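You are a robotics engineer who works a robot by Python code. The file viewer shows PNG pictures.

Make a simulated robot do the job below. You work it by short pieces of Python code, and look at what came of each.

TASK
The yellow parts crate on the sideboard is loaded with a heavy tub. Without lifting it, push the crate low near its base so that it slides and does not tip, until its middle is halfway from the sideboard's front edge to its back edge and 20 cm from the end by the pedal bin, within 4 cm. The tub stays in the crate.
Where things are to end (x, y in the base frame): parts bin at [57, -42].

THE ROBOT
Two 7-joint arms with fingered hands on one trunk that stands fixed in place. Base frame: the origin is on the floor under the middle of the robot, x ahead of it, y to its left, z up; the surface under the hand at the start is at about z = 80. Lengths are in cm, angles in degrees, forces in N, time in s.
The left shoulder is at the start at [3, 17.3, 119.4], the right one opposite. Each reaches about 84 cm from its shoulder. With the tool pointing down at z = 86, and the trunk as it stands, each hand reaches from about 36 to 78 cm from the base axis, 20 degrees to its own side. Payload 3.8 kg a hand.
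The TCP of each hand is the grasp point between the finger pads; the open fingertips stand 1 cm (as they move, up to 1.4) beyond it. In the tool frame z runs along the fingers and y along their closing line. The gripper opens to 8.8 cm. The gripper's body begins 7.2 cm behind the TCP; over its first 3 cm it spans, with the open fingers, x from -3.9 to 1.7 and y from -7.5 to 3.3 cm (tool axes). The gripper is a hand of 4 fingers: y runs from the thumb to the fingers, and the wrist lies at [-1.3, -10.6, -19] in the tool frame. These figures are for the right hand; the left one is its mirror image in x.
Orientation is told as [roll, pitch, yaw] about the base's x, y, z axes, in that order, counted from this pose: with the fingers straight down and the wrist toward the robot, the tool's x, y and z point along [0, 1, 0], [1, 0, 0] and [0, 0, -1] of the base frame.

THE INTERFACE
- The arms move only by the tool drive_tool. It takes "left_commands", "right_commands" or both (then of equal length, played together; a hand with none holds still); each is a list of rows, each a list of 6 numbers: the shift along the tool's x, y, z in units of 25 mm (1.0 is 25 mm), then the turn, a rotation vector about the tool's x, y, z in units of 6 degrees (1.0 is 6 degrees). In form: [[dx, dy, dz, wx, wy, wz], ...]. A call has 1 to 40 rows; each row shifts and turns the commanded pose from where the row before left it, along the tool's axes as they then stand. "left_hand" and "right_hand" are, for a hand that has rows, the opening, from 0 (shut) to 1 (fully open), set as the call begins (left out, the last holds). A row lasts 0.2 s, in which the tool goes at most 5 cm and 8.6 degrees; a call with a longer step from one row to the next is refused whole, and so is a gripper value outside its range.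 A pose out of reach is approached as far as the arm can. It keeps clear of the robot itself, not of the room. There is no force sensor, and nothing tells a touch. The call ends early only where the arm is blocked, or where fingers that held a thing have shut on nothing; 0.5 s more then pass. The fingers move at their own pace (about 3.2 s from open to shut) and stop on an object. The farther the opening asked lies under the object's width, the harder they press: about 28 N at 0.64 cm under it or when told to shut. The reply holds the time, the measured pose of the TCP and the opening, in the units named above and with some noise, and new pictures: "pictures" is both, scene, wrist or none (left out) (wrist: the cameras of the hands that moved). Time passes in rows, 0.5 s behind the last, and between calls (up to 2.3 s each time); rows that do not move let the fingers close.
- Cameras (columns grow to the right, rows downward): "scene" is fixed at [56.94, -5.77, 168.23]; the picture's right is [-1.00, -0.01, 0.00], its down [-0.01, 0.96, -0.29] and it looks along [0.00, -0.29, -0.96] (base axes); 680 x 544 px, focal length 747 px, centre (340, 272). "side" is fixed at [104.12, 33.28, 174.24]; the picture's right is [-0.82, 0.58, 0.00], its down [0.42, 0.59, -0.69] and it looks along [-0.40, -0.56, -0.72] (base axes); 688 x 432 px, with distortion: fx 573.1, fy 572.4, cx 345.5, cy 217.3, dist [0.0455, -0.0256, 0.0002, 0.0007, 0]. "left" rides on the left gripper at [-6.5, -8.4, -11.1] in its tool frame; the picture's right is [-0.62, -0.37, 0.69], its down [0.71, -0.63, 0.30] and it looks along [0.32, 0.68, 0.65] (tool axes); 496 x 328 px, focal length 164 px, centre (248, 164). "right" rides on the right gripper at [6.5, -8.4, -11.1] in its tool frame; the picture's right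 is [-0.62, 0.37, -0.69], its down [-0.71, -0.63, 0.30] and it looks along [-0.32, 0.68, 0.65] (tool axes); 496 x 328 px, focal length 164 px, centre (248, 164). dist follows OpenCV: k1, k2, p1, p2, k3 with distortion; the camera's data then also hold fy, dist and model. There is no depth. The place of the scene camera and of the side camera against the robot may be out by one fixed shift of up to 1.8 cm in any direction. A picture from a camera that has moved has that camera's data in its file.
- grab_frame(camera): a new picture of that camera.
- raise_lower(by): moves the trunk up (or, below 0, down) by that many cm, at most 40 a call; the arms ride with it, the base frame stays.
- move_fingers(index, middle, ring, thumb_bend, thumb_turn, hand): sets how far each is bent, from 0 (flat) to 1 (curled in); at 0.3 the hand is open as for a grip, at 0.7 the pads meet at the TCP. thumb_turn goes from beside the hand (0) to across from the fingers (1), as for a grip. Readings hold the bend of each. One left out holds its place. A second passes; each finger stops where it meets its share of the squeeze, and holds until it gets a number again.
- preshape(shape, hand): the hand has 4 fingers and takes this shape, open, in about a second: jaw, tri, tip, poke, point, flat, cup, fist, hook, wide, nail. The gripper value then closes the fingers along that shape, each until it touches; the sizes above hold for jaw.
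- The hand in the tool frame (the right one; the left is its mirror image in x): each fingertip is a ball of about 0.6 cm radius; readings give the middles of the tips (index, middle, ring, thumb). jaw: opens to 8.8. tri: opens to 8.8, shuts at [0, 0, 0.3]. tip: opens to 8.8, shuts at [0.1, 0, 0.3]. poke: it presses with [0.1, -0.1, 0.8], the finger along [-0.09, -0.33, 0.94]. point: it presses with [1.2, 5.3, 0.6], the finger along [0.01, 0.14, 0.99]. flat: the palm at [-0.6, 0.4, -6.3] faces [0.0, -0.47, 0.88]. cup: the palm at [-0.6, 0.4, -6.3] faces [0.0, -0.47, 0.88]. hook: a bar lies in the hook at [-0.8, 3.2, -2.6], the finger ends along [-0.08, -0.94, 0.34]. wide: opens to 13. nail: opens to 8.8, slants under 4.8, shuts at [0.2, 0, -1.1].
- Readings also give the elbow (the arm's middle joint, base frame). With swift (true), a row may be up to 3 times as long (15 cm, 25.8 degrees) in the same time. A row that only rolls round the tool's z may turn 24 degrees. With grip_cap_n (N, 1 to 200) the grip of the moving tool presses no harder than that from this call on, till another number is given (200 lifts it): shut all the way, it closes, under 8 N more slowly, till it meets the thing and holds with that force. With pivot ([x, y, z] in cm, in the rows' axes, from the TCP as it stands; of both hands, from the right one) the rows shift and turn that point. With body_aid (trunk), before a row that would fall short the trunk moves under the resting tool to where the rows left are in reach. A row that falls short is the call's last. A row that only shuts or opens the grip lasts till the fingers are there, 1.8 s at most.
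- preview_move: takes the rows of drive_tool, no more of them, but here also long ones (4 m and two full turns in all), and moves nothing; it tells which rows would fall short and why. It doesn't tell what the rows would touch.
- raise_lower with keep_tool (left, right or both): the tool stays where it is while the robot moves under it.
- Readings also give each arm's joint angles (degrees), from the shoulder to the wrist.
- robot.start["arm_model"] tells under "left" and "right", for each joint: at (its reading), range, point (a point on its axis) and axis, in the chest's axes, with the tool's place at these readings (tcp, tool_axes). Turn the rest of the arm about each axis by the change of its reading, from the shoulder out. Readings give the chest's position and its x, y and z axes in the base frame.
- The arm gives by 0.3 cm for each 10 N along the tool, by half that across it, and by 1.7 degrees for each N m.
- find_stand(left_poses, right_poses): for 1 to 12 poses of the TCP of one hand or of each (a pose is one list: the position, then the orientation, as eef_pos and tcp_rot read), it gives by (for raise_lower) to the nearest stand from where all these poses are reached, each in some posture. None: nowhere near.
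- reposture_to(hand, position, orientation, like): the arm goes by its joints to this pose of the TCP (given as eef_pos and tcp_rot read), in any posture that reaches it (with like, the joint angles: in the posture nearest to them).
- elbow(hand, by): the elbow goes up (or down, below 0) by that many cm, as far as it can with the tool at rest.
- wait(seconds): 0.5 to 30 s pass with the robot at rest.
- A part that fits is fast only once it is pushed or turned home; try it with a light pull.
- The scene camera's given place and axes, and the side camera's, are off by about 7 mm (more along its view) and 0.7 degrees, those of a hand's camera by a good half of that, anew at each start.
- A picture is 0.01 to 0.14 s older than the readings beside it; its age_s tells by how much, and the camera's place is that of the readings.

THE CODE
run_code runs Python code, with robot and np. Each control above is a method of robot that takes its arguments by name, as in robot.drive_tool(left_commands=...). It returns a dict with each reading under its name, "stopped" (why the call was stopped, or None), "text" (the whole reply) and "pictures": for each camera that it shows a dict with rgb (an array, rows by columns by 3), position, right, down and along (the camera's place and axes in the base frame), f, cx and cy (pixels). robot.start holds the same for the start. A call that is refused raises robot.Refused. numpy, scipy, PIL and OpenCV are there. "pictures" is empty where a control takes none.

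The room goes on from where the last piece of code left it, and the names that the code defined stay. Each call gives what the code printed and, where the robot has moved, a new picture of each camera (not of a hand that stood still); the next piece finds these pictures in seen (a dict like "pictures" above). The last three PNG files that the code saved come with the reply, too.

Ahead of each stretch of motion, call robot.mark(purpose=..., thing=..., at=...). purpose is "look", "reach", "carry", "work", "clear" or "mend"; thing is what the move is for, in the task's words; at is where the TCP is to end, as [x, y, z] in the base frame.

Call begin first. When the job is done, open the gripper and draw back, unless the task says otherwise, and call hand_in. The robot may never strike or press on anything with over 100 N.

Request:
begin()

```text
The code runs in /workdir/runs/start0.
clock: 0.0
left_eef_pos: [47.02, 1.06, 100.63]
left_tcp_rot: [0.0, -0.1, 0.1]
left_width: 8.75
left_shape: jaw
left_bend: [0.3, 0.3, 0.3, 0.3, 0.97]
left_fingertips: [[-0.48, 4.84, 0.16], [0.87, 4.94, 0.31], [2.31, 5.04, 0.02], [-0.01, -5.0, 0.07]]
left_joint angles: [-48.3, 44.9, -29.9, 121.4, 58.8, -14.5, -36.7]
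left_elbow: [20.68, 8.1, 144.52]
right_eef_pos: [38.57, -37.57, 104.42]
right_tcp_rot: [0.1, -0.1, -0.1]
right_width: 8.77
right_shape: jaw
right_bend: [0.3, 0.3, 0.3, 0.3, 0.97]
right_fingertips: [[0.51, 4.91, 0.18], [-0.87, 5.01, 0.3], [-2.29, 5.07, -0.03], [-0.04, -5.01, 0.11]]
right_joint angles: [79.3, 13.2, 46.5, 129.2, -59.2, 1.5, 14.9]
right_elbow: [7.35, -36.49, 145.28]
trunk travel left (down, up): [-20.0, 39.0]
chest position: [0.0, -0.02, 119.31]
chest axes: [[1.0, 0.0004, -0.0002], [-0.0004, 1.0, 0.0001], [0.0002, -0.0001, 1.0]]
at 0 s; pictures: scene, right, left, side
```

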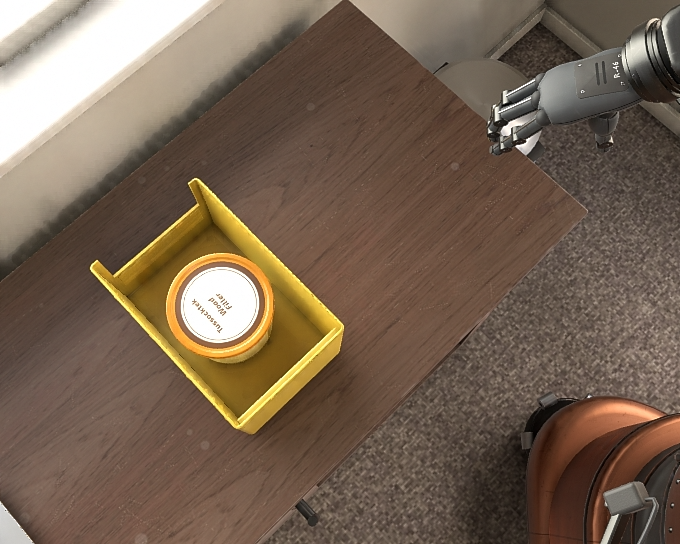

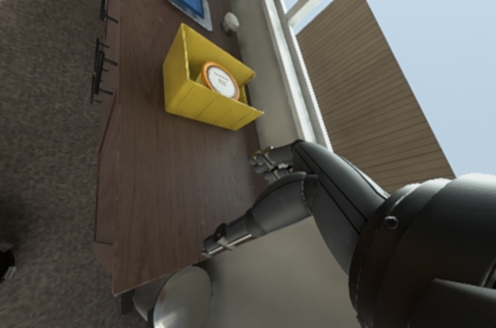

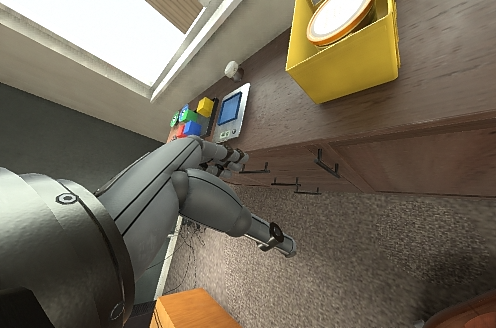

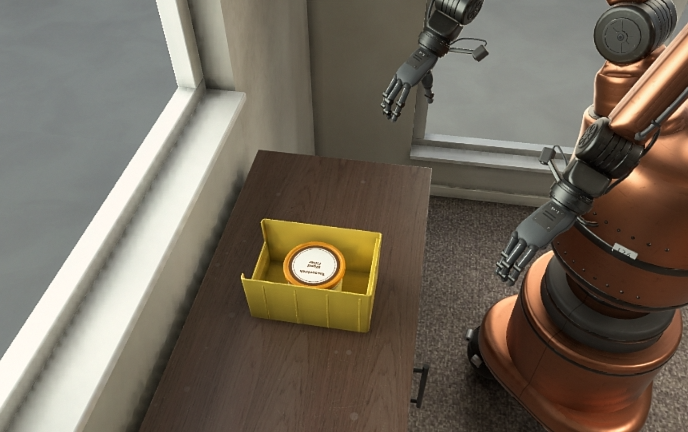

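```python
import cv2
from PIL import Image
S=robot.start
print(S.keys())
P=S['pictures']
for k,v in P.items():
    print(k,{a:(b if a!='rgb' else b.shape) for a,b in v.items()})
print(S['arm_model'])
def up(p,box,s,name):
    x0,y0,x1,y1=box
    im=cv2.resize(p['rgb'][y0:y1,x0:x1],None,fx=s,fy=s,interpolation=cv2.INTER_CUBIC)
    im=im.copy()
    for x in range((x0+19)//20*20,x1,20):
        cv2.line(im,(int((x-x0+.5)*s),0),(int((x-x0+.5)*s),8),(0,255,255),1);cv2.putText(im,str(x),(int((x-x0)*s)-10,20),0,.4,(0,255,255),1)
    for y in range((y0+19)//20*20,y1,20):
        cv2.line(im,(0,int((y-y0+.5)*s)),(8,int((y-y0+.5)*s)),(0,255,255),1);cv2.putText(im,str(y),(10,int((y-y0)*s)+6),0,.4,(0,255,255),1)
    Image.fromarray(im).save(name)
up(P['scene'],(70,160,370,450),4,'a.png')
up(P['side'],(220,190,400,350),6,'b.png')
```

```text
dict_keys(['stopped', 'text', 'clock', 'left_eef_pos', 'left_tcp_rot', 'left_width', 'left_shape', 'left_bend', 'left_fingertips', 'left_joint angles', 'left_elbow', 'right_eef_pos', 'right_tcp_rot', 'right_width', 'right_shape', 'right_bend', 'right_fingertips', 'right_joint angles', 'right_elbow', 'trunk travel left (down, up)', 'chest position', 'chest axes', 'pictures', 'arm_model'])
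scene {'position': array([ 56.94,  -5.77, 168.23]), 'right': array([-1.    , -0.0093,  0.    ]), 'down': array([-0.0089,  0.9568, -0.2905]), 'along': array([ 0.0027, -0.2904, -0.9569]), 'f': 747.3, 'cx': 340.0, 'cy': 272.0, 'age_s': 0.035, 'rgb': (544, 680, 3)}
right {'position': array([ 30.09, -31.  , 115.68]), 'right': array([ 0.3695, -0.6181,  0.6938]), 'down': array([-0.6294, -0.7158, -0.3024]), 'along': array([ 0.6836, -0.325 , -0.6535]), 'f': 163.8, 'cx': 248.0, 'cy': 164.0, 'age_s': 0.016, 'rgb': (328, 496, 3)}
left {'position': array([ 38.56,  -5.56, 111.78]), 'right': array([-0.3693, -0.62  , -0.6922]), 'down': array([-0.6306,  0.7143, -0.3034]), 'along': array([ 0.6826,  0.3245, -0.6548]), 'f': 163.8, 'cx': 248.0, 'cy': 164.0, 'age_s': 0.033, 'rgb': (328, 496, 3)}
side {'position': array([104.12,  33.28, 174.24]), 'right': array([-0.8161,  0.5778,  0.    ]), 'down': array([ 0.4176,  0.5898, -0.6912]), 'along': array([-0.3994, -0.5642, -0.7226]), 'f': 573.1, 'cx': 345.5, 'cy': 217.3, 'fy': 572.4, 'dist': array([ 0.0455, -0.0256,  0.0002,  0.0007,  0.    ]), 'model': 'radial', 'age_s': 0.035, 'rgb': (432, 688, 3)}
{'left': {'at': [-48.26, 44.88, -29.94, 121.37, 58.81, -14.51, -36.72], 'range': [[-129.0, 129.0], [-84.0, 118.0], [-147.0, 147.0], [2.0, 147.0], [-164.0, 164.0], [-115.0, 115.0], [-172.0, 172.0]], 'point': [[2.98, 11.94, -14.83], [2.97, 17.36, 0.02], [7.52, 14.93, 8.21], [20.89, 8.09, 25.43], [27.78, 5.3, 18.5], [36.33, 2.28, 0.41], [40.55, 2.29, -5.18]], 'axis': [[-0.0002, 0.343, 0.9393], [0.7462, 0.6254, -0.2282], [-0.4696, 0.2514, -0.8463], [0.4111, 0.9106, 0.0424], [-0.4227, 0.1492, 0.8939], [-0.478, 0.8013, -0.3598], [-0.6022, -0.0007, 0.7984]], 'slides': [False, False, False, False, False, False, False], 'tcp': [46.93, 1.04, -18.57], 'tool_axes':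 [[-0.0008, 1.0, 0.0003], [1.0, 0.0008, 0.0004], [0.0004, 0.0003, -1.0]]}, 'right': {'at': [79.3, 13.23, 46.54, 129.25, -59.22, 1.48, 14.85], 'range': [[-129.0, 129.0], [-84.0, 118.0], [-147.0, 147.0], [2.0, 147.0], [-164.0, 164.0], [-115.0, 115.0], [-172.0, 172.0]], 'point': [[2.98, -11.91, -14.83], [2.97, -17.33, 0.03], [3.38, -22.6, 8.13], [7.31, -36.45, 25.87], [15.23, -38.87, 19.98], [27.82, -38.75, 4.13], [32.03, -38.75, -1.46]], 'axis': [[0.0002, 0.3428, -0.9394], [0.9826, 0.1745, 0.0639], [0.0423, -0.545, 0.8374], [0.5445, 0.7153, 0.438], [0.6219, 0.0061, -0.7831], [-0.2048, 0.9664, -0.1552], [0.6022, -0.0006, -0.7984]], 'slides': [False, False, False, False, False, False, False], 'tcp': [38.42, -37.5, -14.85], 'tool_axes': [[-0.0002, 1.0, -0.0009], [1.0, 0.0002, 0.0004], [0.0004, -0.0009, -1.0]]}}
at 0 s; pictures: a.png, b.png
```

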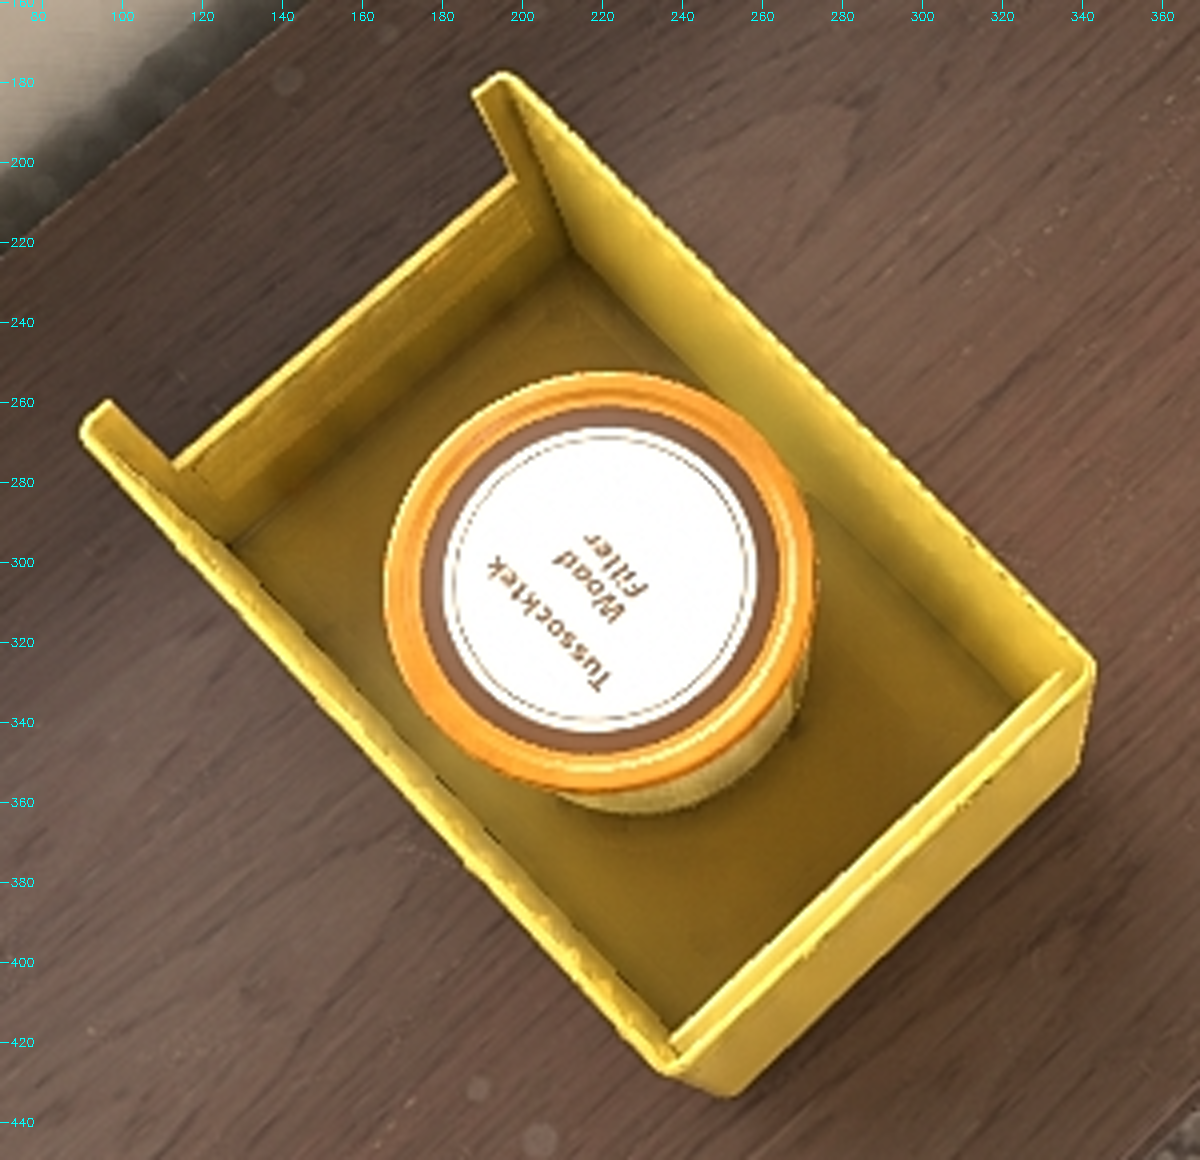

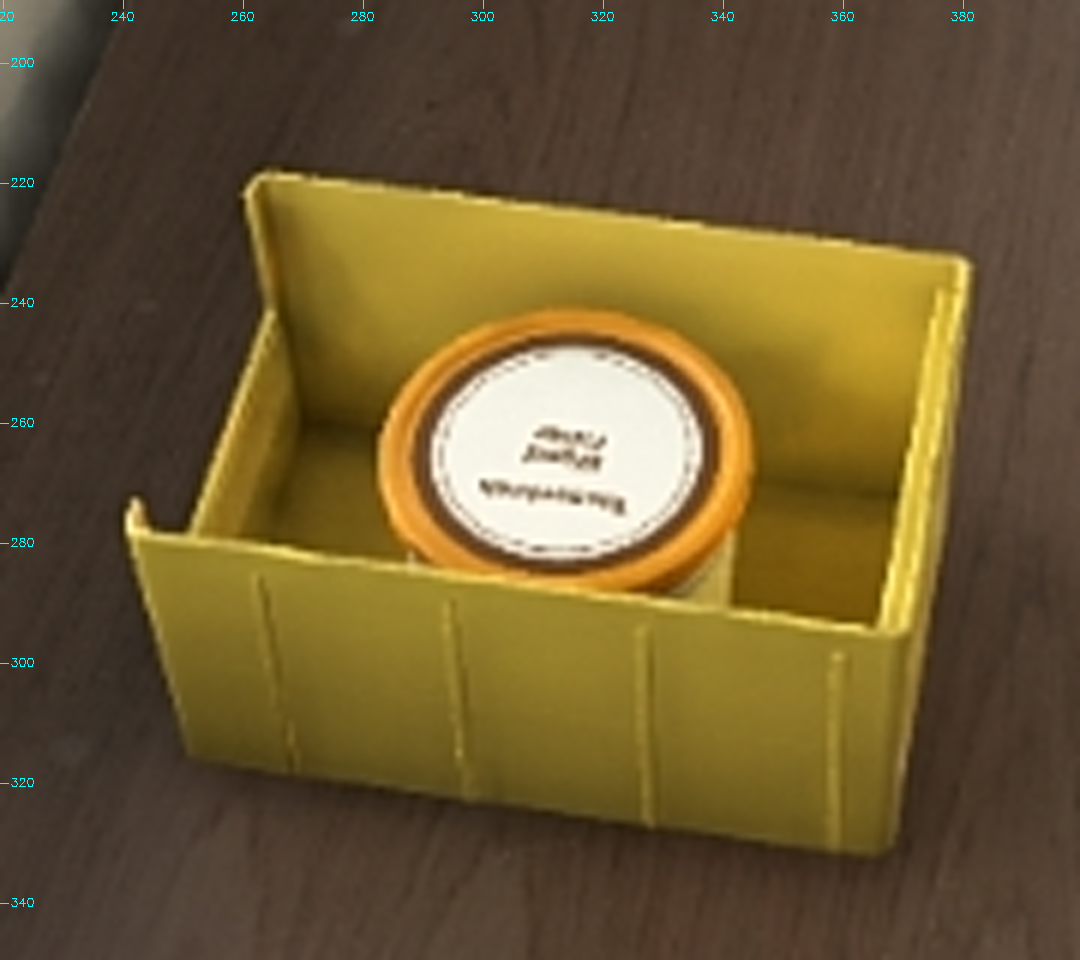

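```python
np.set_printoptions(precision=2,suppress=True)
def ray(p,uv):
    u,v=uv
    if 'dist' in p:
        K=np.array([[p['f'],0,p['cx']],[0,p['fy'],p['cy']],[0,0,1]])
        x,y=cv2.undistortPoints(np.array([[[u,v]]],float),K,np.array(p['dist']))[0,0]
    else: x,y=(u-p['cx'])/p['f'],(v-p['cy'])/p['f']
    d=p['along']+x*p['right']+y*p['down']
    return np.array(p['position']),d/np.linalg.norm(d)
def onz(p,uv,z):
    o,d=ray(p,uv); return o+d*(z-o[2])/d[2]
def tri(*a):
    A=np.zeros((3,3));b=np.zeros(3);rs=[ray(p,uv) for p,uv in a]
    for o,d in rs:
        M=np.eye(3)-np.outer(d,d);A+=M;b+=M@o
    x=np.linalg.solve(A,b)
    return x,np.array([np.linalg.norm(np.cross(x-o,d)) for o,d in rs])
def proj(p,X):
    d=np.array(X,float)-p['position'];z=d@p['along'];x=d@p['right']/z;y=d@p['down']/z
    if 'dist' in p:
        k1,k2,p1,p2,k3=p['dist'];r=x*x+y*y;s=1+k1*r+k2*r*r
        x,y=x*s+2*p1*x*y+p2*(r+2*x*x),y*s+p1*(r+2*y*y)+2*p2*x*y
    return np.array([p['cx']+p['f']*x,p['cy']+p.get('fy',p['f'])*y])
sc,sd=P['scene'],P['side']
A=lambda x,y:(70+x/4-.5,160+y/4-.5)
B=lambda x,y:(220+x/6-.5,190+y/6-.5)
C={}
for n,a,b in [('far-back',A(505,72),B(258,174)),('far-front',A(1096,662),B(971,260)),('near-front',A(665,1074),B(905,634)),('near-back',A(81,433),B(130,532)),('near-front-bottom',A(732,1098),B(890,853))]:
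    C[n]=tri((sc,a),(sd,b));print(n,C[n])
print('board back end',tri((sc,(346,-1)),(sd,(258.5,150))))
print('board front end',tri((sc,(587,210)),(sd,(431.5,168))))
for z in (80,):
    for uv in [(346,-1),(587,210),(258,544),(0,282)]: print(uv,onz(sc,uv,z))
    for uv in [(258.5,150),(431.5,168),(408,431),(139,431),B(190,755),B(890,853)]: print(uv,onz(sd,uv,z))
    print(onz(sc,A(732,1098),z),onz(sc,A(1080,765),z))
up(P['left'],(200,0,440,200),5,'a.png')
up(P['right'],(80,0,300,200),5,'b.png')
up(P['side'],(370,0,688,310),4,'c.png')
```

```text
far-back (array([ 72.87, -38.96,  93.47]), array([0.1, 0.1]))
far-front (array([ 56.59, -22.52,  93.78]), array([0.25, 0.25]))
near-front (array([ 67.04, -12.11,  93.87]), array([0.24, 0.24]))
near-back (array([ 83.23, -28.51,  93.45]), array([0.21, 0.21]))
near-front-bottom (array([ 66.81, -12.55,  81.64]), array([0.22, 0.22]))
board back end (array([ 56.78, -71.68,  80.76]), array([0.1, 0.1]))
board front end (array([ 26.73, -40.13,  82.16]), array([0.05, 0.05]))
(346, -1) [ 56.72 -72.14  80.  ]
(587, 210) [ 26.   -41.04  80.  ]
(258, 544) [66.01 -0.88 80.  ]
(0, 282) [ 98.96 -30.87  80.  ]
(258.5, 150) [ 56.42 -72.66  80.  ]
(431.5, 168) [ 24.88 -41.81  80.  ]
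(408, 431) [72.08  6.05 80.  ]
(139, 431) [108.58 -19.95  80.  ]
(251.16666666666666, 315.3333333333333) [ 82.37 -29.31  80.  ]
(367.83333333333337, 331.66666666666663) [ 66.02 -13.17  80.  ]
[ 67.14 -12.85  80.  ] [ 57.16 -22.71  80.  ]
at 0 s; pictures: a.png, b.png, c.png
```

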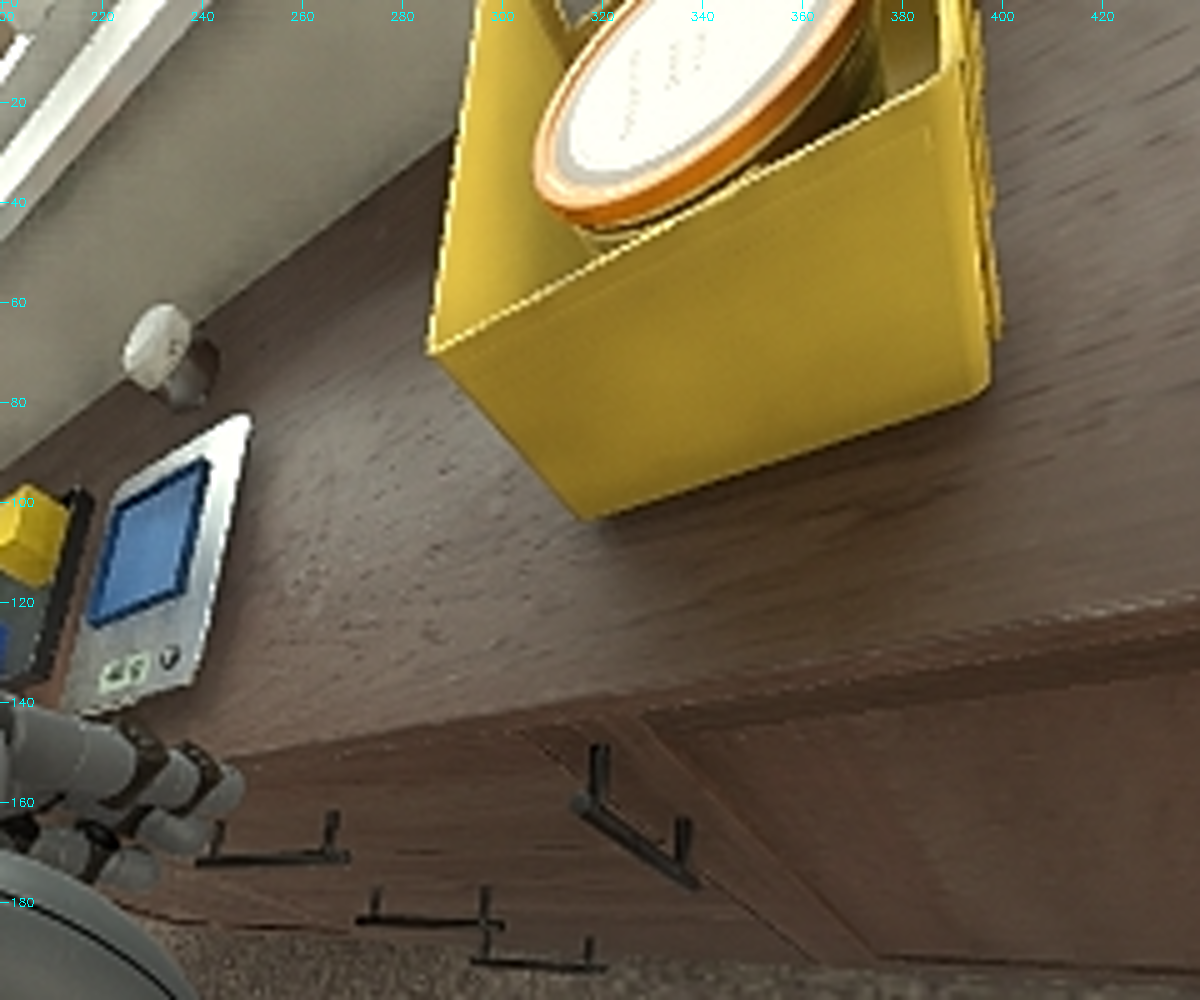

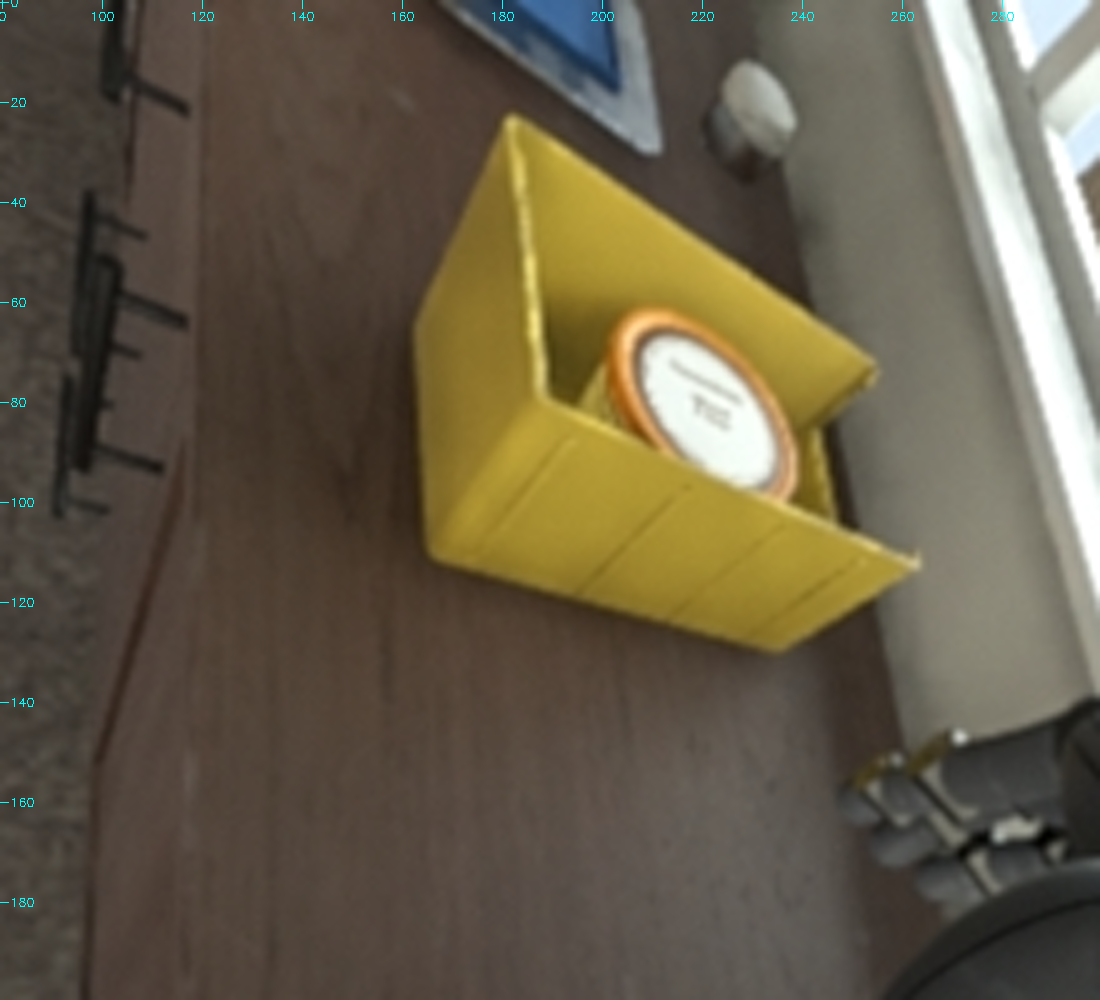

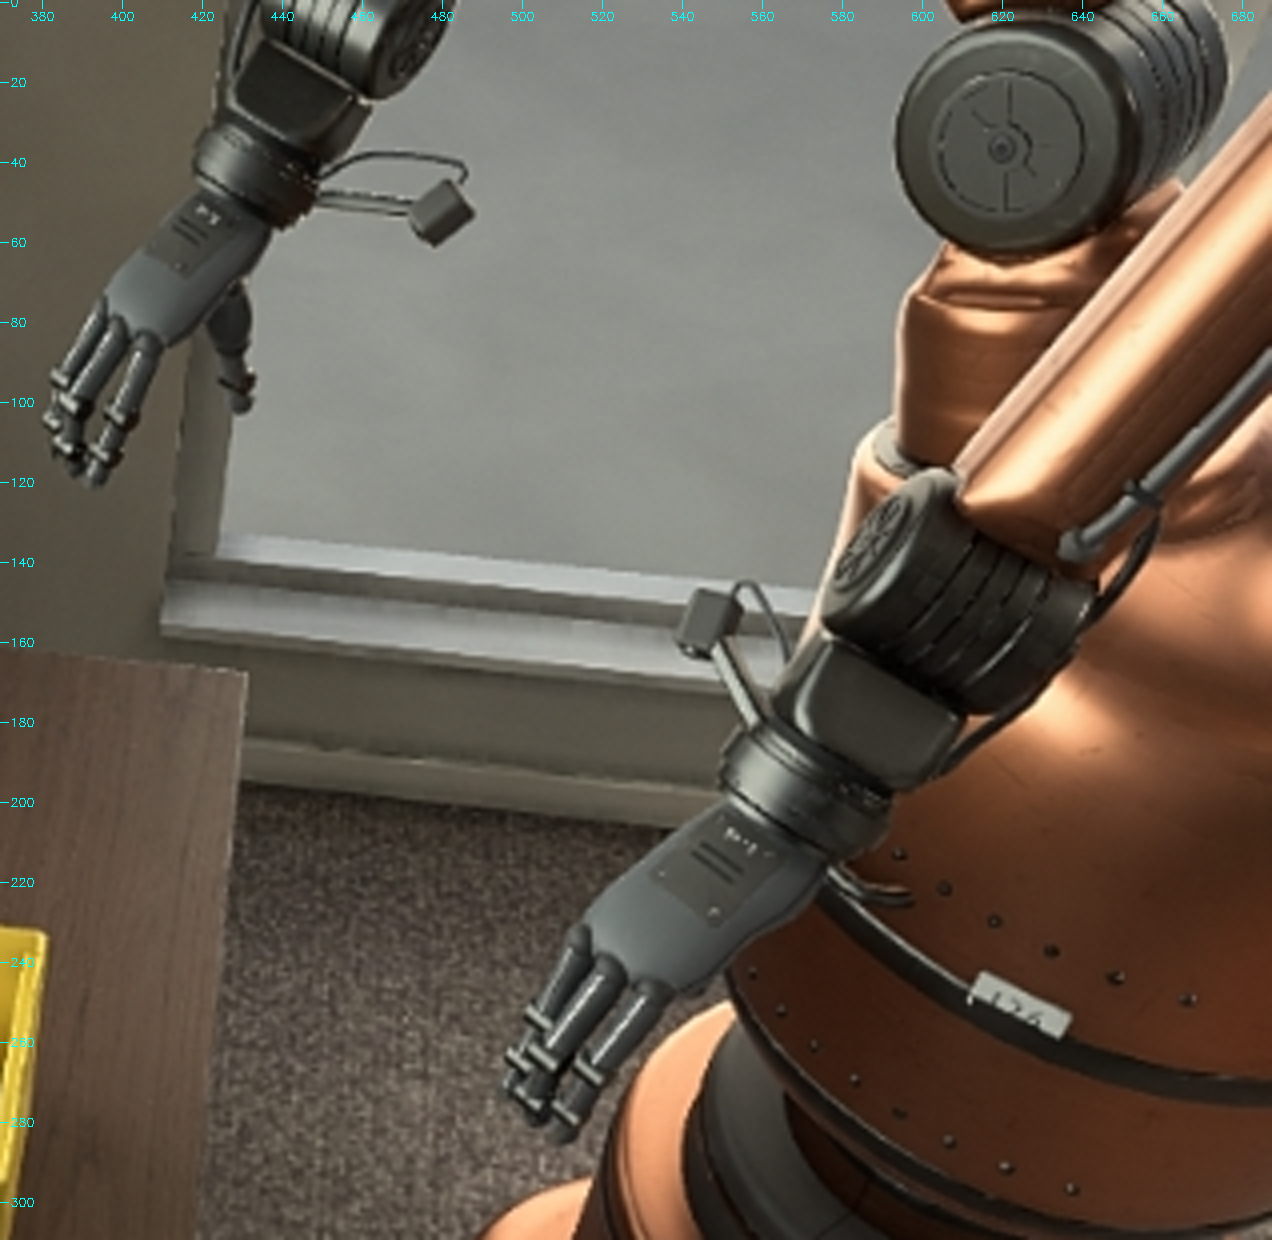

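```python
L=lambda x,y:(200+x/5-.5,y/5-.5)
Rr=lambda x,y:(80+x/5-.5,y/5-.5)
lf,rt=P['left'],P['right']
print('near-front top',tri((lf,L(430,353)),(rt,Rr(511,115))))
print('far-front top',tri((lf,L(948,72)),(rt,Rr(541,400))))
print('near-front bot',tri((lf,L(585,521)),(rt,Rr(414,325))))
print('far-front bot',tri((lf,L(990,390)),(rt,Rr(428,560))))
print('scale corner',tri((lf,L(250,415)),(rt,Rr(660,155))))
print('jar',tri((lf,L(158,345)),(rt,Rr(757,105))))
print('far back top',onz(rt,Rr(920,567),92.3),'near back',onz(rt,Rr(877,362),92.3),'far back bot',onz(rt,Rr(782,653),80))
print('scale front',onz(lf,L(190,685),81))
from scipy.spatial.transform import Rotation as Rot
R0=np.array([[0,1,0],[1,0,0],[0,0,-1.]]).T
def RM(rpy): return Rot.from_euler('xyz',rpy,degrees=True).as_matrix()@R0
for h in ('left','right'):
    R=RM(S[h+'_tcp_rot'])
    for t in S[h+'_fingertips']:
        X=np.array(S[h+'_eef_pos'])+R@np.array(t)
        print(h,X,proj(sc,X),proj(sd,X))
    print('cam',proj(sc,P[h]['position']),proj(sd,P[h]['position']))
up(P['scene'],(460,0,680,230),5,'a.png')
```

```text
near-front top (array([ 67.16, -12.33,  92.62]), array([0.08, 0.08]))
far-front top (array([ 57.1 , -22.61,  92.49]), array([0.1, 0.1]))
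near-front bot (array([ 66.67, -12.88,  80.87]), array([0.08, 0.08]))
far-front bot (array([ 57.2 , -22.61,  80.63]), array([0.11, 0.11]))
scale corner (array([95.68, -7.67, 82.52]), array([0.08, 0.08]))
jar (array([107.35,  -7.33,  86.  ]), array([0.08, 0.08]))
far back top [ 73.43 -38.59  92.3 ] near back [ 84.29 -28.35  92.3 ] far back bot [ 73.79 -38.29  80.  ]
scale front [83.24  7.88 81.  ]
left [ 51.86   0.59 100.48] [399.57 578.3 ] [493.1  278.59]
left [ 51.96   1.94 100.33] [398.49 595.42] [498.65 284.96]
left [ 52.06   3.38 100.62] [397.82 614.62] [505.27 290.14]
left [ 42.02   1.04 100.55] [516.95 585.37] [537.44 253.11]
cam [594.77 504.39] [537.52 173.4 ]
right [ 43.48 -37.07 104.25] [486.21 152.48] [389.83 124.99]
right [ 43.58 -38.45 104.13] [484.25 139.78] [385.15 122.23]
right [ 43.64 -39.87 104.45] [483.58 124.63] [380.67 117.52]
right [ 33.56 -37.6  104.3 ] [591.48 147.97] [426.01 106.45]
cam [691.77 159.85] [469.51  66.5 ]
at 0 s; pictures: a.png
```

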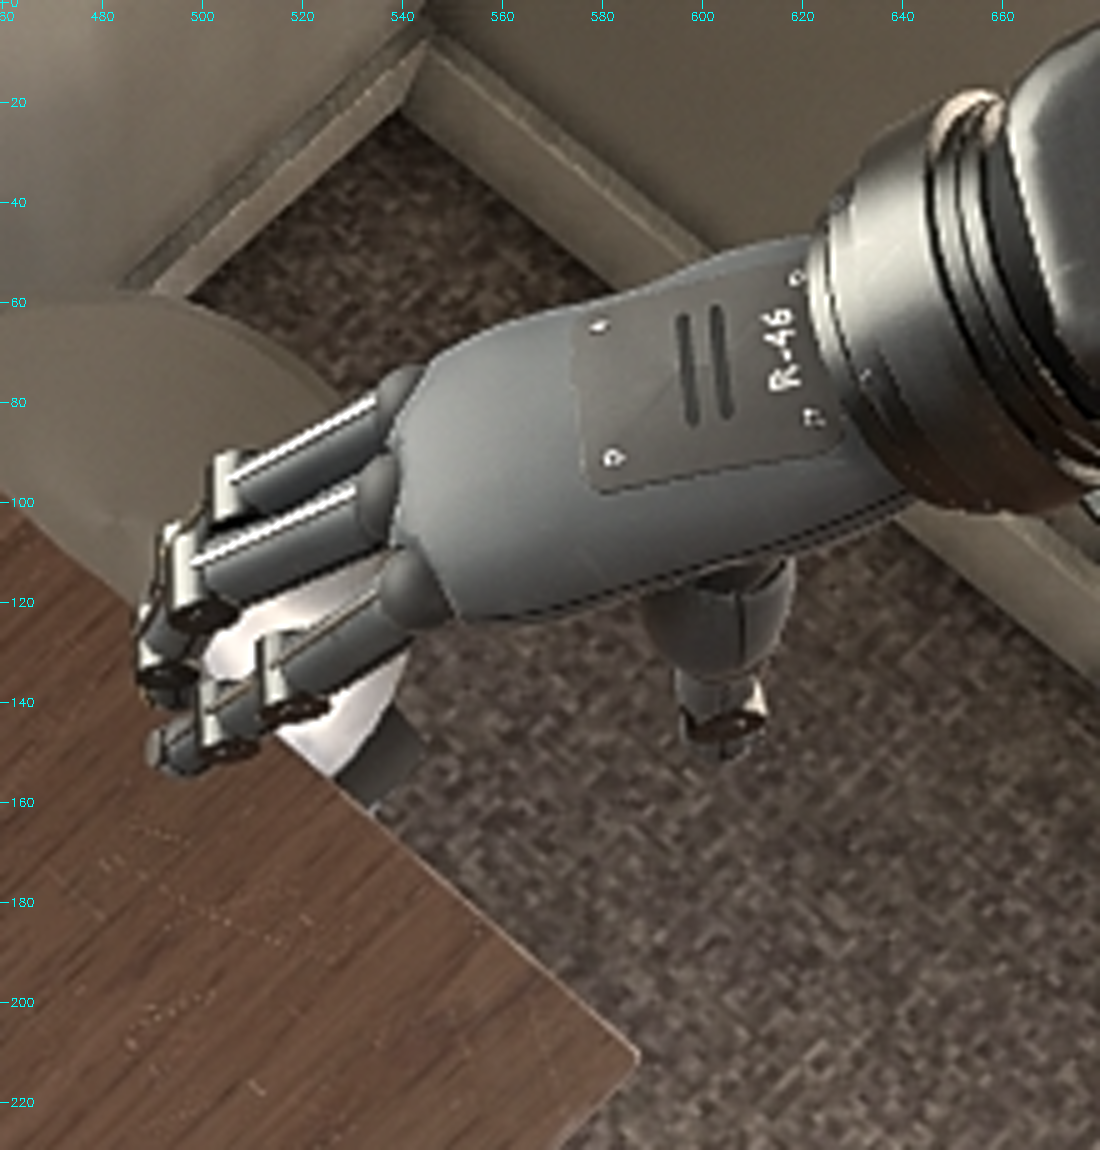

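```python
from scipy.optimize import least_squares
AM=S['arm_model']
def fk(h,q):
    m=AM[h];T=np.eye(4);pts=[]
    for i in range(7):
        a=np.array(m['axis'][i]);a/=np.linalg.norm(a);p=np.array(m['point'][i])
        pts.append((T@np.r_[p,1])[:3])
        R=Rot.from_rotvec(a*np.radians(q[i]-m['at'][i])).as_matrix()
        Ti=np.eye(4);Ti[:3,:3]=R;Ti[:3,3]=p-R@p;T=T@Ti
    return (T@np.r_[m['tcp'],1])[:3],T[:3,:3]@np.array(m['tool_axes']).T,np.array(pts)
for e in (2,5,10,15,20,25,30,40,50):
    q=list(AM['left']['at']);q[3]=e
    p=fk('left',q)[2];print(e,np.linalg.norm(p[5]-p[1]))
n=np.array([1,1,0])/2**.5;b=np.array([1,-1,0])/2**.5;Z=np.array([0,0,1.])
nb=lambda X:np.array([np.dot(X,n),np.dot(X,b),X[2]])
for k in C: print(k,nb(C[k][0]))
tub=tri((sc,A(600,580)),(sd,B(567,453)));print('tub',tub,nb(tub[0]))
def onplane(p,uv,nn,d0):
    o,d=ray(p,uv);return o+d*(d0-o@nn)/(d@nn)
for uv in [B(190,755),B(292,770),B(467,800),B(648,826),B(835,850),B(890,853),B(258,578),B(447,603),B(641,627),B(837,655)]: print(nb(onplane(sd,uv,n,38.6)))
def handR(e,a):
    # hand axis along the face, dipping by e, turned toward the crate by a
    hh=b*np.cos(np.radians(e))-Z*np.sin(np.radians(e));p=-n
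    M=np.c_[np.cross(hh,p),hh,p]
    M=Rot.from_euler('z',-a,degrees=True).as_matrix()@M
    Tl=np.c_[[1,0,0],[0,.6022,.7984],[0,-.7984,.6022]]
    return Rot.from_matrix(M@Tl.T).as_matrix()
def rpy(R): return Rot.from_matrix(R@R0.T).as_euler('xyz',degrees=True)
tipT=np.array([.9,2.8,.6]);wT=np.array([1.3,-10.6,-19])
for e in (12,20):
  for bb in (65,66,67,68):
    R=handR(e,0);tip=n*41.3+b*bb+Z*84;p=tip-R@tipT;w=p+R@wT
    r=robot.find_stand(left_poses=[list(p)+list(rpy(R))])
    print(e,bb,p,rpy(R),np.linalg.norm(w-[3,17.3,99.4]),r['text'])
```

```text
2 62.12402580484288
5 62.26020188311315
10 62.3924575021823
15 62.40613288850273
20 62.30120188690104
25 62.07786518834694
30 61.736549967930294
40 60.70282005985788
50 59.20791993183064
far-back [23.98 79.08 93.47]
far-front [24.09 55.94 93.78]
near-front [38.84 55.97 93.87]
near-back [38.69 79.01 93.45]
near-front-bottom [38.37 56.11 81.64]
tub (array([ 69.93, -25.43,  90.67]), array([0.14, 0.14])) [31.47 67.43 90.67]
[38.6  78.45 81.7 ]
[38.6  75.1  81.69]
[38.6  69.41 81.42]
[38.6  63.56 81.45]
[38.6  57.61 81.65]
[38.6  55.88 81.94]
[38.6  75.13 91.78]
[38.6  69.37 91.84]
[38.6  63.53 92.  ]
[38.6  57.72 91.97]
12 65 [ 72.48 -16.72  85.33] [-80.37   7.19   8.58] 59.92556350108727 by: None
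12 66 [ 73.18 -17.43  85.33] [-80.37   7.19   8.58] 60.79253629105997 by: None
12 67 [ 73.89 -18.13  85.33] [-80.37   7.19   8.58] 61.66353684696368 by: None
12 68 [ 74.6  -18.84  85.33] [-80.37   7.19   8.58] 62.538396879467975 by: None
20 65 [ 72.62 -16.86  85.59] [-73.8   11.89   9.67] 60.179615772013825 by: None
20 66 [ 73.33 -17.57  85.59] [-73.8   11.89   9.67] 61.057040997985325 by: None
20 67 [ 74.03 -18.28  85.59] [-73.8   11.89   9.67] 61.93818173301594 by: None
20 68 [ 74.74 -18.98  85.59] [-73.8   11.89   9.67] 62.822881638417044 by: None
at 0 s; pictures: scene, side
```

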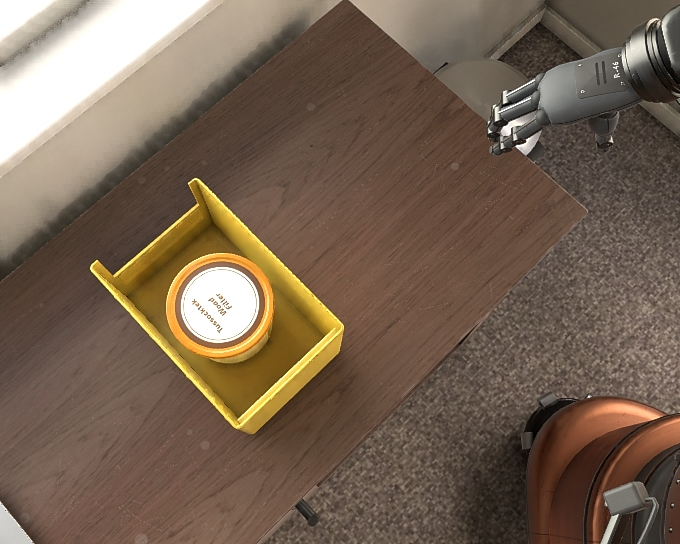

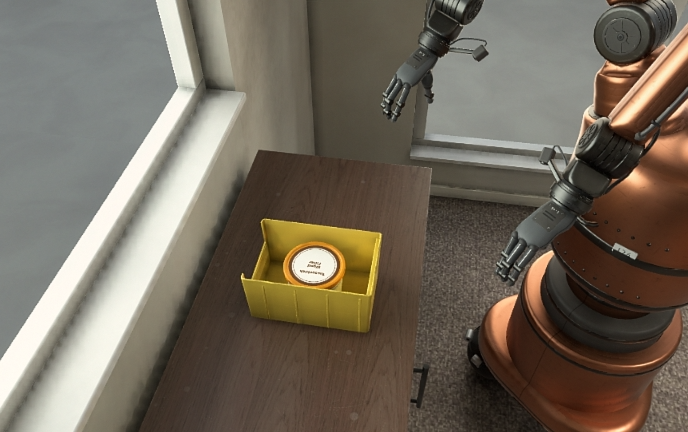

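```python
def rows_from(p0,Ra,poses):
    rows=[];p=np.array(p0,float);R=Ra
    for q,Q in poses:
        rows.append(list(R.T@(q-p)/2.5)+list(Rot.from_matrix(R.T@Q).as_rotvec(degrees=True)/6));p,R=q,Q
    return [[float(x) for x in r] for r in rows]
pL=np.array(S['left_eef_pos']);RL=RM(S['left_tcp_rot'])
for bb in (58,60,62,63,64,65,66,67):
    R=handR(15,0);tip=n*41.3+b*bb+Z*84;p=tip-R@tipT;w=p+R@wT
    r=robot.find_stand(left_poses=[list(p)+list(rpy(R))])
    print(bb,np.linalg.norm(w-[3,17.3,99.4]),r['text'])
    r=robot.preview_move(left_commands=rows_from(pL,RL,[(p+20*Z,R)]))
    print('   ',r['text'])
```

```text
58 53.97992906715903 by: -20.0
    every row is in reach
left fingertips at the last pose, as now bent (base frame): [[72.4, -11.4, 105.2], [72.3, -11.2, 103.8], [72.0, -10.7, 102.5], [62.6, -12.7, 106.3]]
60 55.66174058783083 by: -20.0
    every row is in reach
left fingertips at the last pose, as now bent (base frame): [[73.8, -12.8, 105.2], [73.7, -12.7, 103.8], [73.4, -12.1, 102.5], [64.0, -14.2, 106.3]]
62 57.36397814341703 by: -20.0
    every row is in reach
left fingertips at the last pose, as now bent (base frame): [[75.2, -14.3, 105.2], [75.1, -14.1, 103.8], [74.8, -13.5, 102.5], [65.5, -15.6, 106.3]]
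63 58.22219765711488 by: -20.0
    every row is in reach
left fingertips at the last pose, as now bent (base frame): [[75.9, -15.0, 105.2], [75.8, -14.8, 103.8], [75.5, -14.2, 102.5], [66.2, -16.3, 106.3]]
64 59.08487633574163 by: -20.0
    every row is in reach
left fingertips at the last pose, as now bent (base frame): [[76.6, -15.7, 105.2], [76.5, -15.5, 103.8], [76.2, -14.9, 102.5], [66.9, -17.0, 106.3]]
65 59.95182168371206 by: None
    every row is in reach
left fingertips at the last pose, as now bent (base frame): [[77.3, -16.4, 105.2], [77.2, -16.2, 103.8], [76.9, -15.6, 102.5], [67.6, -17.7, 106.3]]
66 60.822851254946386 by: None
    every row is in reach
left fingertips at the last pose, as now bent (base frame): [[78.1, -17.1, 105.2], [77.9, -16.9, 103.8], [77.6, -16.4, 102.5], [68.3, -18.4, 106.3]]
67 61.697792070438474 by: None
    every row is in reach
left fingertips at the last pose, as now bent (base frame): [[78.8, -17.8, 105.2], [78.6, -17.6, 103.8], [78.3, -17.1, 102.5], [69.0, -19.1, 106.3]]
at 0 s; pictures: scene, side
```

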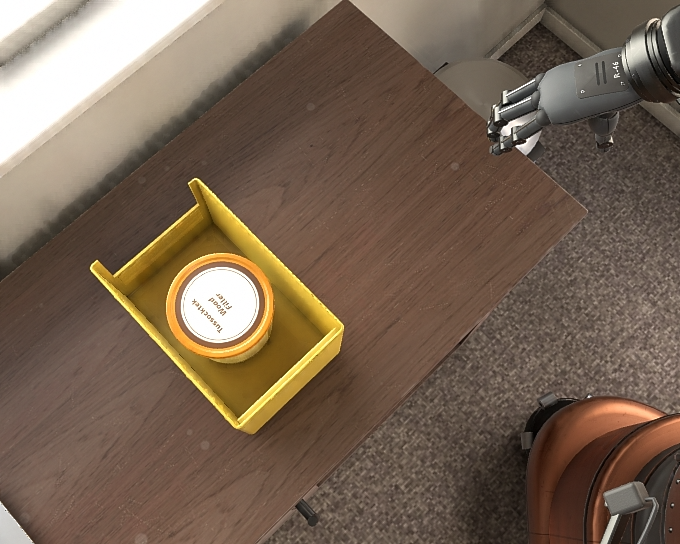

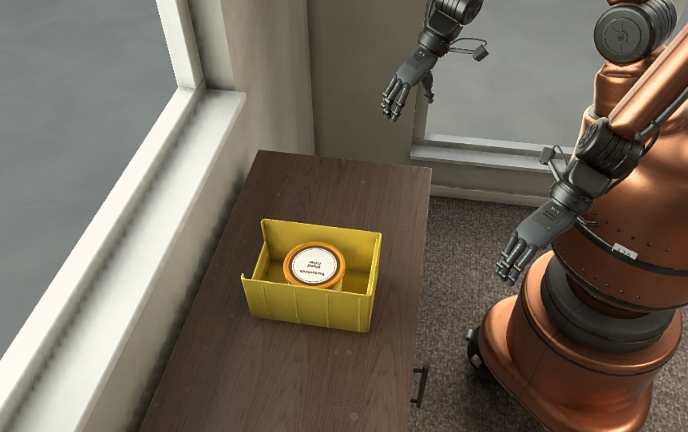

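```python
Rp=handR(18,0);pre=n*41.0+b*66.7+Z*83.7-Rp@tipT
robot.mark(purpose="reach",thing="yellow parts crate",at=[float(x) for x in pre])
r=robot.raise_lower(by=-20,keep_tool='both');print(r['text'])
r=robot.move_fingers(index=.47,middle=.47,ring=.47,thumb_bend=0.05,thumb_turn=0.0,hand='left');print(r['text'])
for t in r['left_fingertips']:
    d=np.array(t)-wT;print('x',t[0],'along',d@[0,.6022,.7984],'perp',d@[0,-.7984,.6022])
```

```text
clock: 3.6
left_eef_pos: [46.97, 0.96, 100.78]
left_tcp_rot: [0.1, -0.1, 0.1]
left_width: 8.75
left_shape: jaw
left_bend: [0.3, 0.3, 0.3, 0.3, 0.97]
left_fingertips: [[-0.48, 4.84, 0.16], [0.87, 4.94, 0.31], [2.31, 5.04, 0.02], [-0.01, -5.0, 0.07]]
left_joint angles: [-88.7, 58.2, -90.5, 108.7, 52.3, 39.6, -20.6]
left_elbow: [7.08, -2.47, 124.79]
right_eef_pos: [38.52, -37.56, 104.45]
right_tcp_rot: [0.1, -0.1, -0.1]
right_width: 8.76
right_shape: jaw
right_bend: [0.3, 0.3, 0.3, 0.3, 0.97]
right_fingertips: [[0.51, 4.91, 0.18], [-0.87, 5.01, 0.3], [-2.29, 5.07, -0.03], [-0.04, -5.01, 0.11]]
right_joint angles: [129.2, 24.6, 124.5, 111.6, -42.5, 47.0, 3.5]
right_elbow: [-2.29, -37.72, 124.44]
trunk travel left (down, up): [0.0, 59.0]
chest position: [-0.02, 0.02, 99.3]
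chest axes: [[1.0, 0.0, -0.0002], [0.0, 1.0, 0.0002], [0.0002, -0.0002, 1.0]]
clock: 4.8
left_eef_pos: [46.99, 0.98, 100.7]
left_tcp_rot: [0.0, -0.1, 0.1]
left_width: 9.25
left_shape: fingers
left_bend: [0.43, 0.46, 0.47, 0.07, 0.6]
left_fingertips: [[-0.53, 3.35, 0.29], [0.89, 3.21, 0.38], [2.26, 3.23, 0.04], [-4.75, -6.19, -1.6]]
left_joint angles: [-88.6, 58.2, -90.4, 108.8, 52.3, 39.6, -20.6]
left_elbow: [7.08, -2.47, 124.79]
right_eef_pos: [38.44, -37.56, 104.44]
right_tcp_rot: [0.1, -0.1, -0.1]
right_width: 8.76
right_shape: jaw
right_bend: [0.3, 0.3, 0.3, 0.3, 0.97]
right_fingertips: [[0.51, 4.91, 0.18], [-0.87, 5.01, 0.3], [-2.29, 5.07, -0.03], [-0.04, -5.01, 0.11]]
right_joint angles: [129.2, 24.6, 124.4, 111.6, -42.5, 46.9, 3.5]
right_elbow: [-2.29, -37.72, 124.44]
trunk travel left (down, up): [0.0, 59.0]
chest position: [-0.02, 0.02, 99.3]
chest axes: [[1.0, 0.0, -0.0002], [0.0, 1.0, 0.0002], [0.0002, -0.0002, 1.0]]
x -0.53 along 23.801826 perp 0.4787579999999991
x 0.89 along 23.789374 perp 0.6447319999999997
x 2.26 along 23.529962 perp 0.424015999999999
x -4.75 along 16.547862 perp 6.957335999999999
at 5 s; pictures: scene, left, side
```

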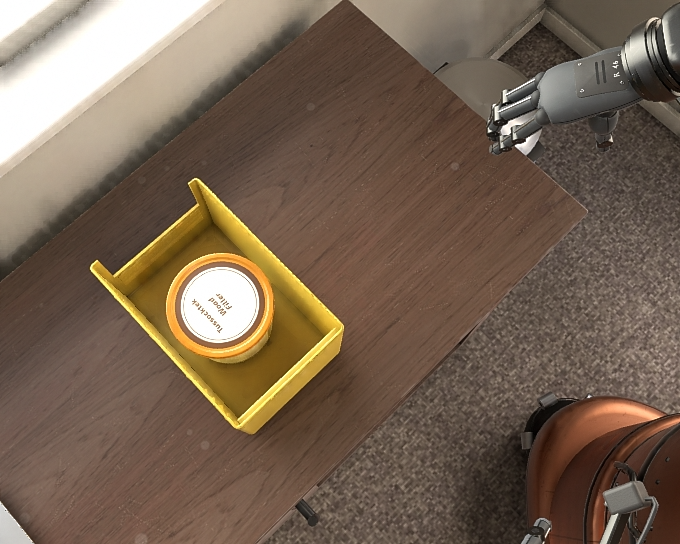

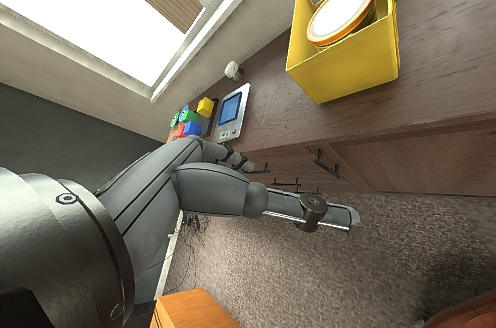

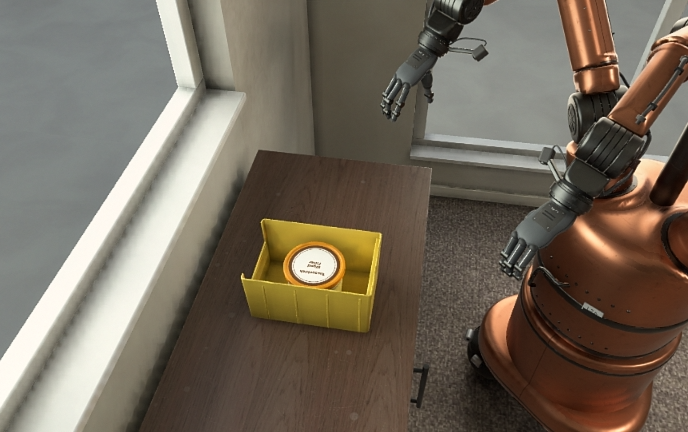

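```python
g=robot.grab_frame(camera='left');print(g['text'])
Image.fromarray(cv2.resize(g['pictures']['left']['rgb'],None,fx=2,fy=2)).save('a.png')
```

```text
taken
at 5 s; pictures: a.png
```

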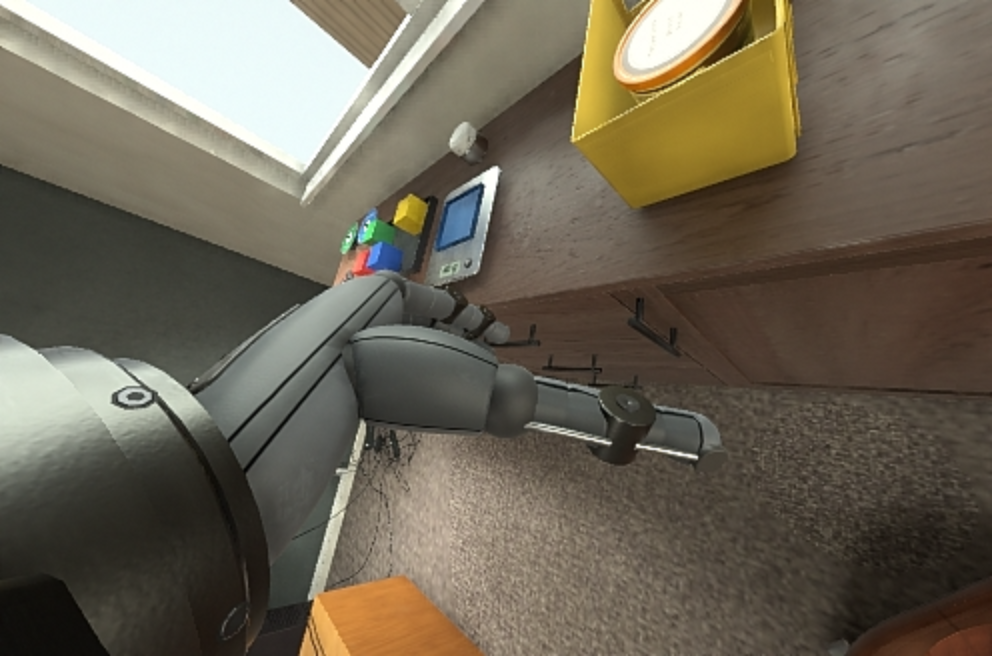

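```python
from scipy.spatial.transform import Slerp
tipT=np.array([.88,3.1,.3])
def seg(t0,Ra,t1,Rb,N,ease=True):
    sl=Slerp([0,1],Rot.from_matrix([Ra,Rb]));out=[]
    for i in range(1,N+1):
        s=i/N
        if ease: s=0.35*s+0.65*(3*s*s-2*s**3)
        R=sl(min(s,1)).as_matrix();out.append((t0+(t1-t0)*s-R@tipT,R))
    return out
def st(r):
    p=np.array(r['left_eef_pos']);R=RM(r['left_tcp_rot']);return p,R,p+R@tipT
W=lambda a,c,z:n*a+b*c+Z*z
p0,Ra,t0=st(r)
t1=W(42,55,88);t2=W(40.3,66.7,83.7);t3=W(17.7,68.7,83.7)
s1=seg(t0,Ra,t1,handR(18,0),15);s2=seg(t1,handR(18,0),t2,handR(18,3),8);s3=seg(t2,handR(18,3),t3,handR(18,11),16)
print(robot.preview_move(left_commands=rows_from(p0,Ra,s1+s2+s3))['text'])
for p,R in (s1+s2+s3)[::2]:
    print(nb(p+R@tipT),nb(p+R@wT),nb(p+R@[-6.5,-8.4,-11.1]),round(np.linalg.norm(p+R@wT-[3,17.3,99.35]),1))
rw=np.array(rows_from(p0,Ra,s1));print(np.linalg.norm(rw[:,:3],axis=1).max()*2.5,np.linalg.norm(rw[:,3:],axis=1).max()*6)
```

```text
every row is in reach
left fingertips at the last pose, as now bent (base frame): [[61.6, -36.5, 84.9], [61.1, -36.1, 83.7], [60.9, -35.4, 82.4], [53.0, -35.4, 91.3]]
[ 36.9   34.76 100.01] [ 27.98  24.29 119.28] [ 23.87  31.64 111.71] 42.0
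[37.46 36.98 98.7 ] [ 30.21  24.9  117.73] [ 25.58  33.03 111.35] 42.6
[38.24 40.06 96.87] [ 33.16  25.75 115.02] [ 28.08  34.79 110.49] 43.4
[39.14 43.63 94.75] [ 36.26  26.82 111.17] [ 31.03  36.61 108.95] 44.5
[40.06 47.29 92.58] [ 38.96  28.17 106.49] [ 34.02  38.35 106.73] 46.1
[40.91 50.67 90.57] [ 40.94  29.75 101.65] [ 36.64  39.92 104.1 ] 48.0
[41.59 53.36 88.97] [42.14 31.29 97.51] [ 38.59  41.22 101.62] 49.9
[42. 55. 88.] [42.68 32.37 94.91] [39.68 42.04 99.97] 51.3
[41.68 57.21 87.19] [42.59 34.59 94.1 ] [39.49 44.23 99.16] 53.1
[41.15 60.85 85.85] [42.43 38.25 92.76] [39.17 47.83 97.82] 56.3
[40.62 64.49 84.51] [42.27 41.91 91.42] [38.86 51.44 96.48] 59.6
[40.3 66.7 83.7] [42.17 44.14 90.61] [38.67 53.64 95.67] 61.6
[38.68 66.84 83.7 ] [40.77 44.3  90.61] [37.18 53.76 95.67] 61.1
[36.03 67.08 83.7 ] [38.49 44.57 90.61] [34.74 53.97 95.67] 60.4
[32.69 67.37 83.7 ] [35.61 44.92 90.61] [31.67 54.25 95.67] 59.6
[29.  67.7 83.7] [32.44 45.32 90.61] [28.28 54.55 95.67] 59.0
[25.31 68.03 83.7 ] [29.26 45.73 90.61] [24.89 54.87 95.67] 58.5
[21.97 68.32 83.7 ] [26.38 46.11 90.61] [21.82 55.16 95.67] 58.2
[19.32 68.56 83.7 ] [24.09 46.42 90.61] [19.39 55.39 95.67] 58.0
[17.7 68.7 83.7] [22.69 46.62 90.61] [17.9  55.53 95.67] 58.0
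2.137691198257125 6.832285335395686
at 5 s; pictures: scene, side
```

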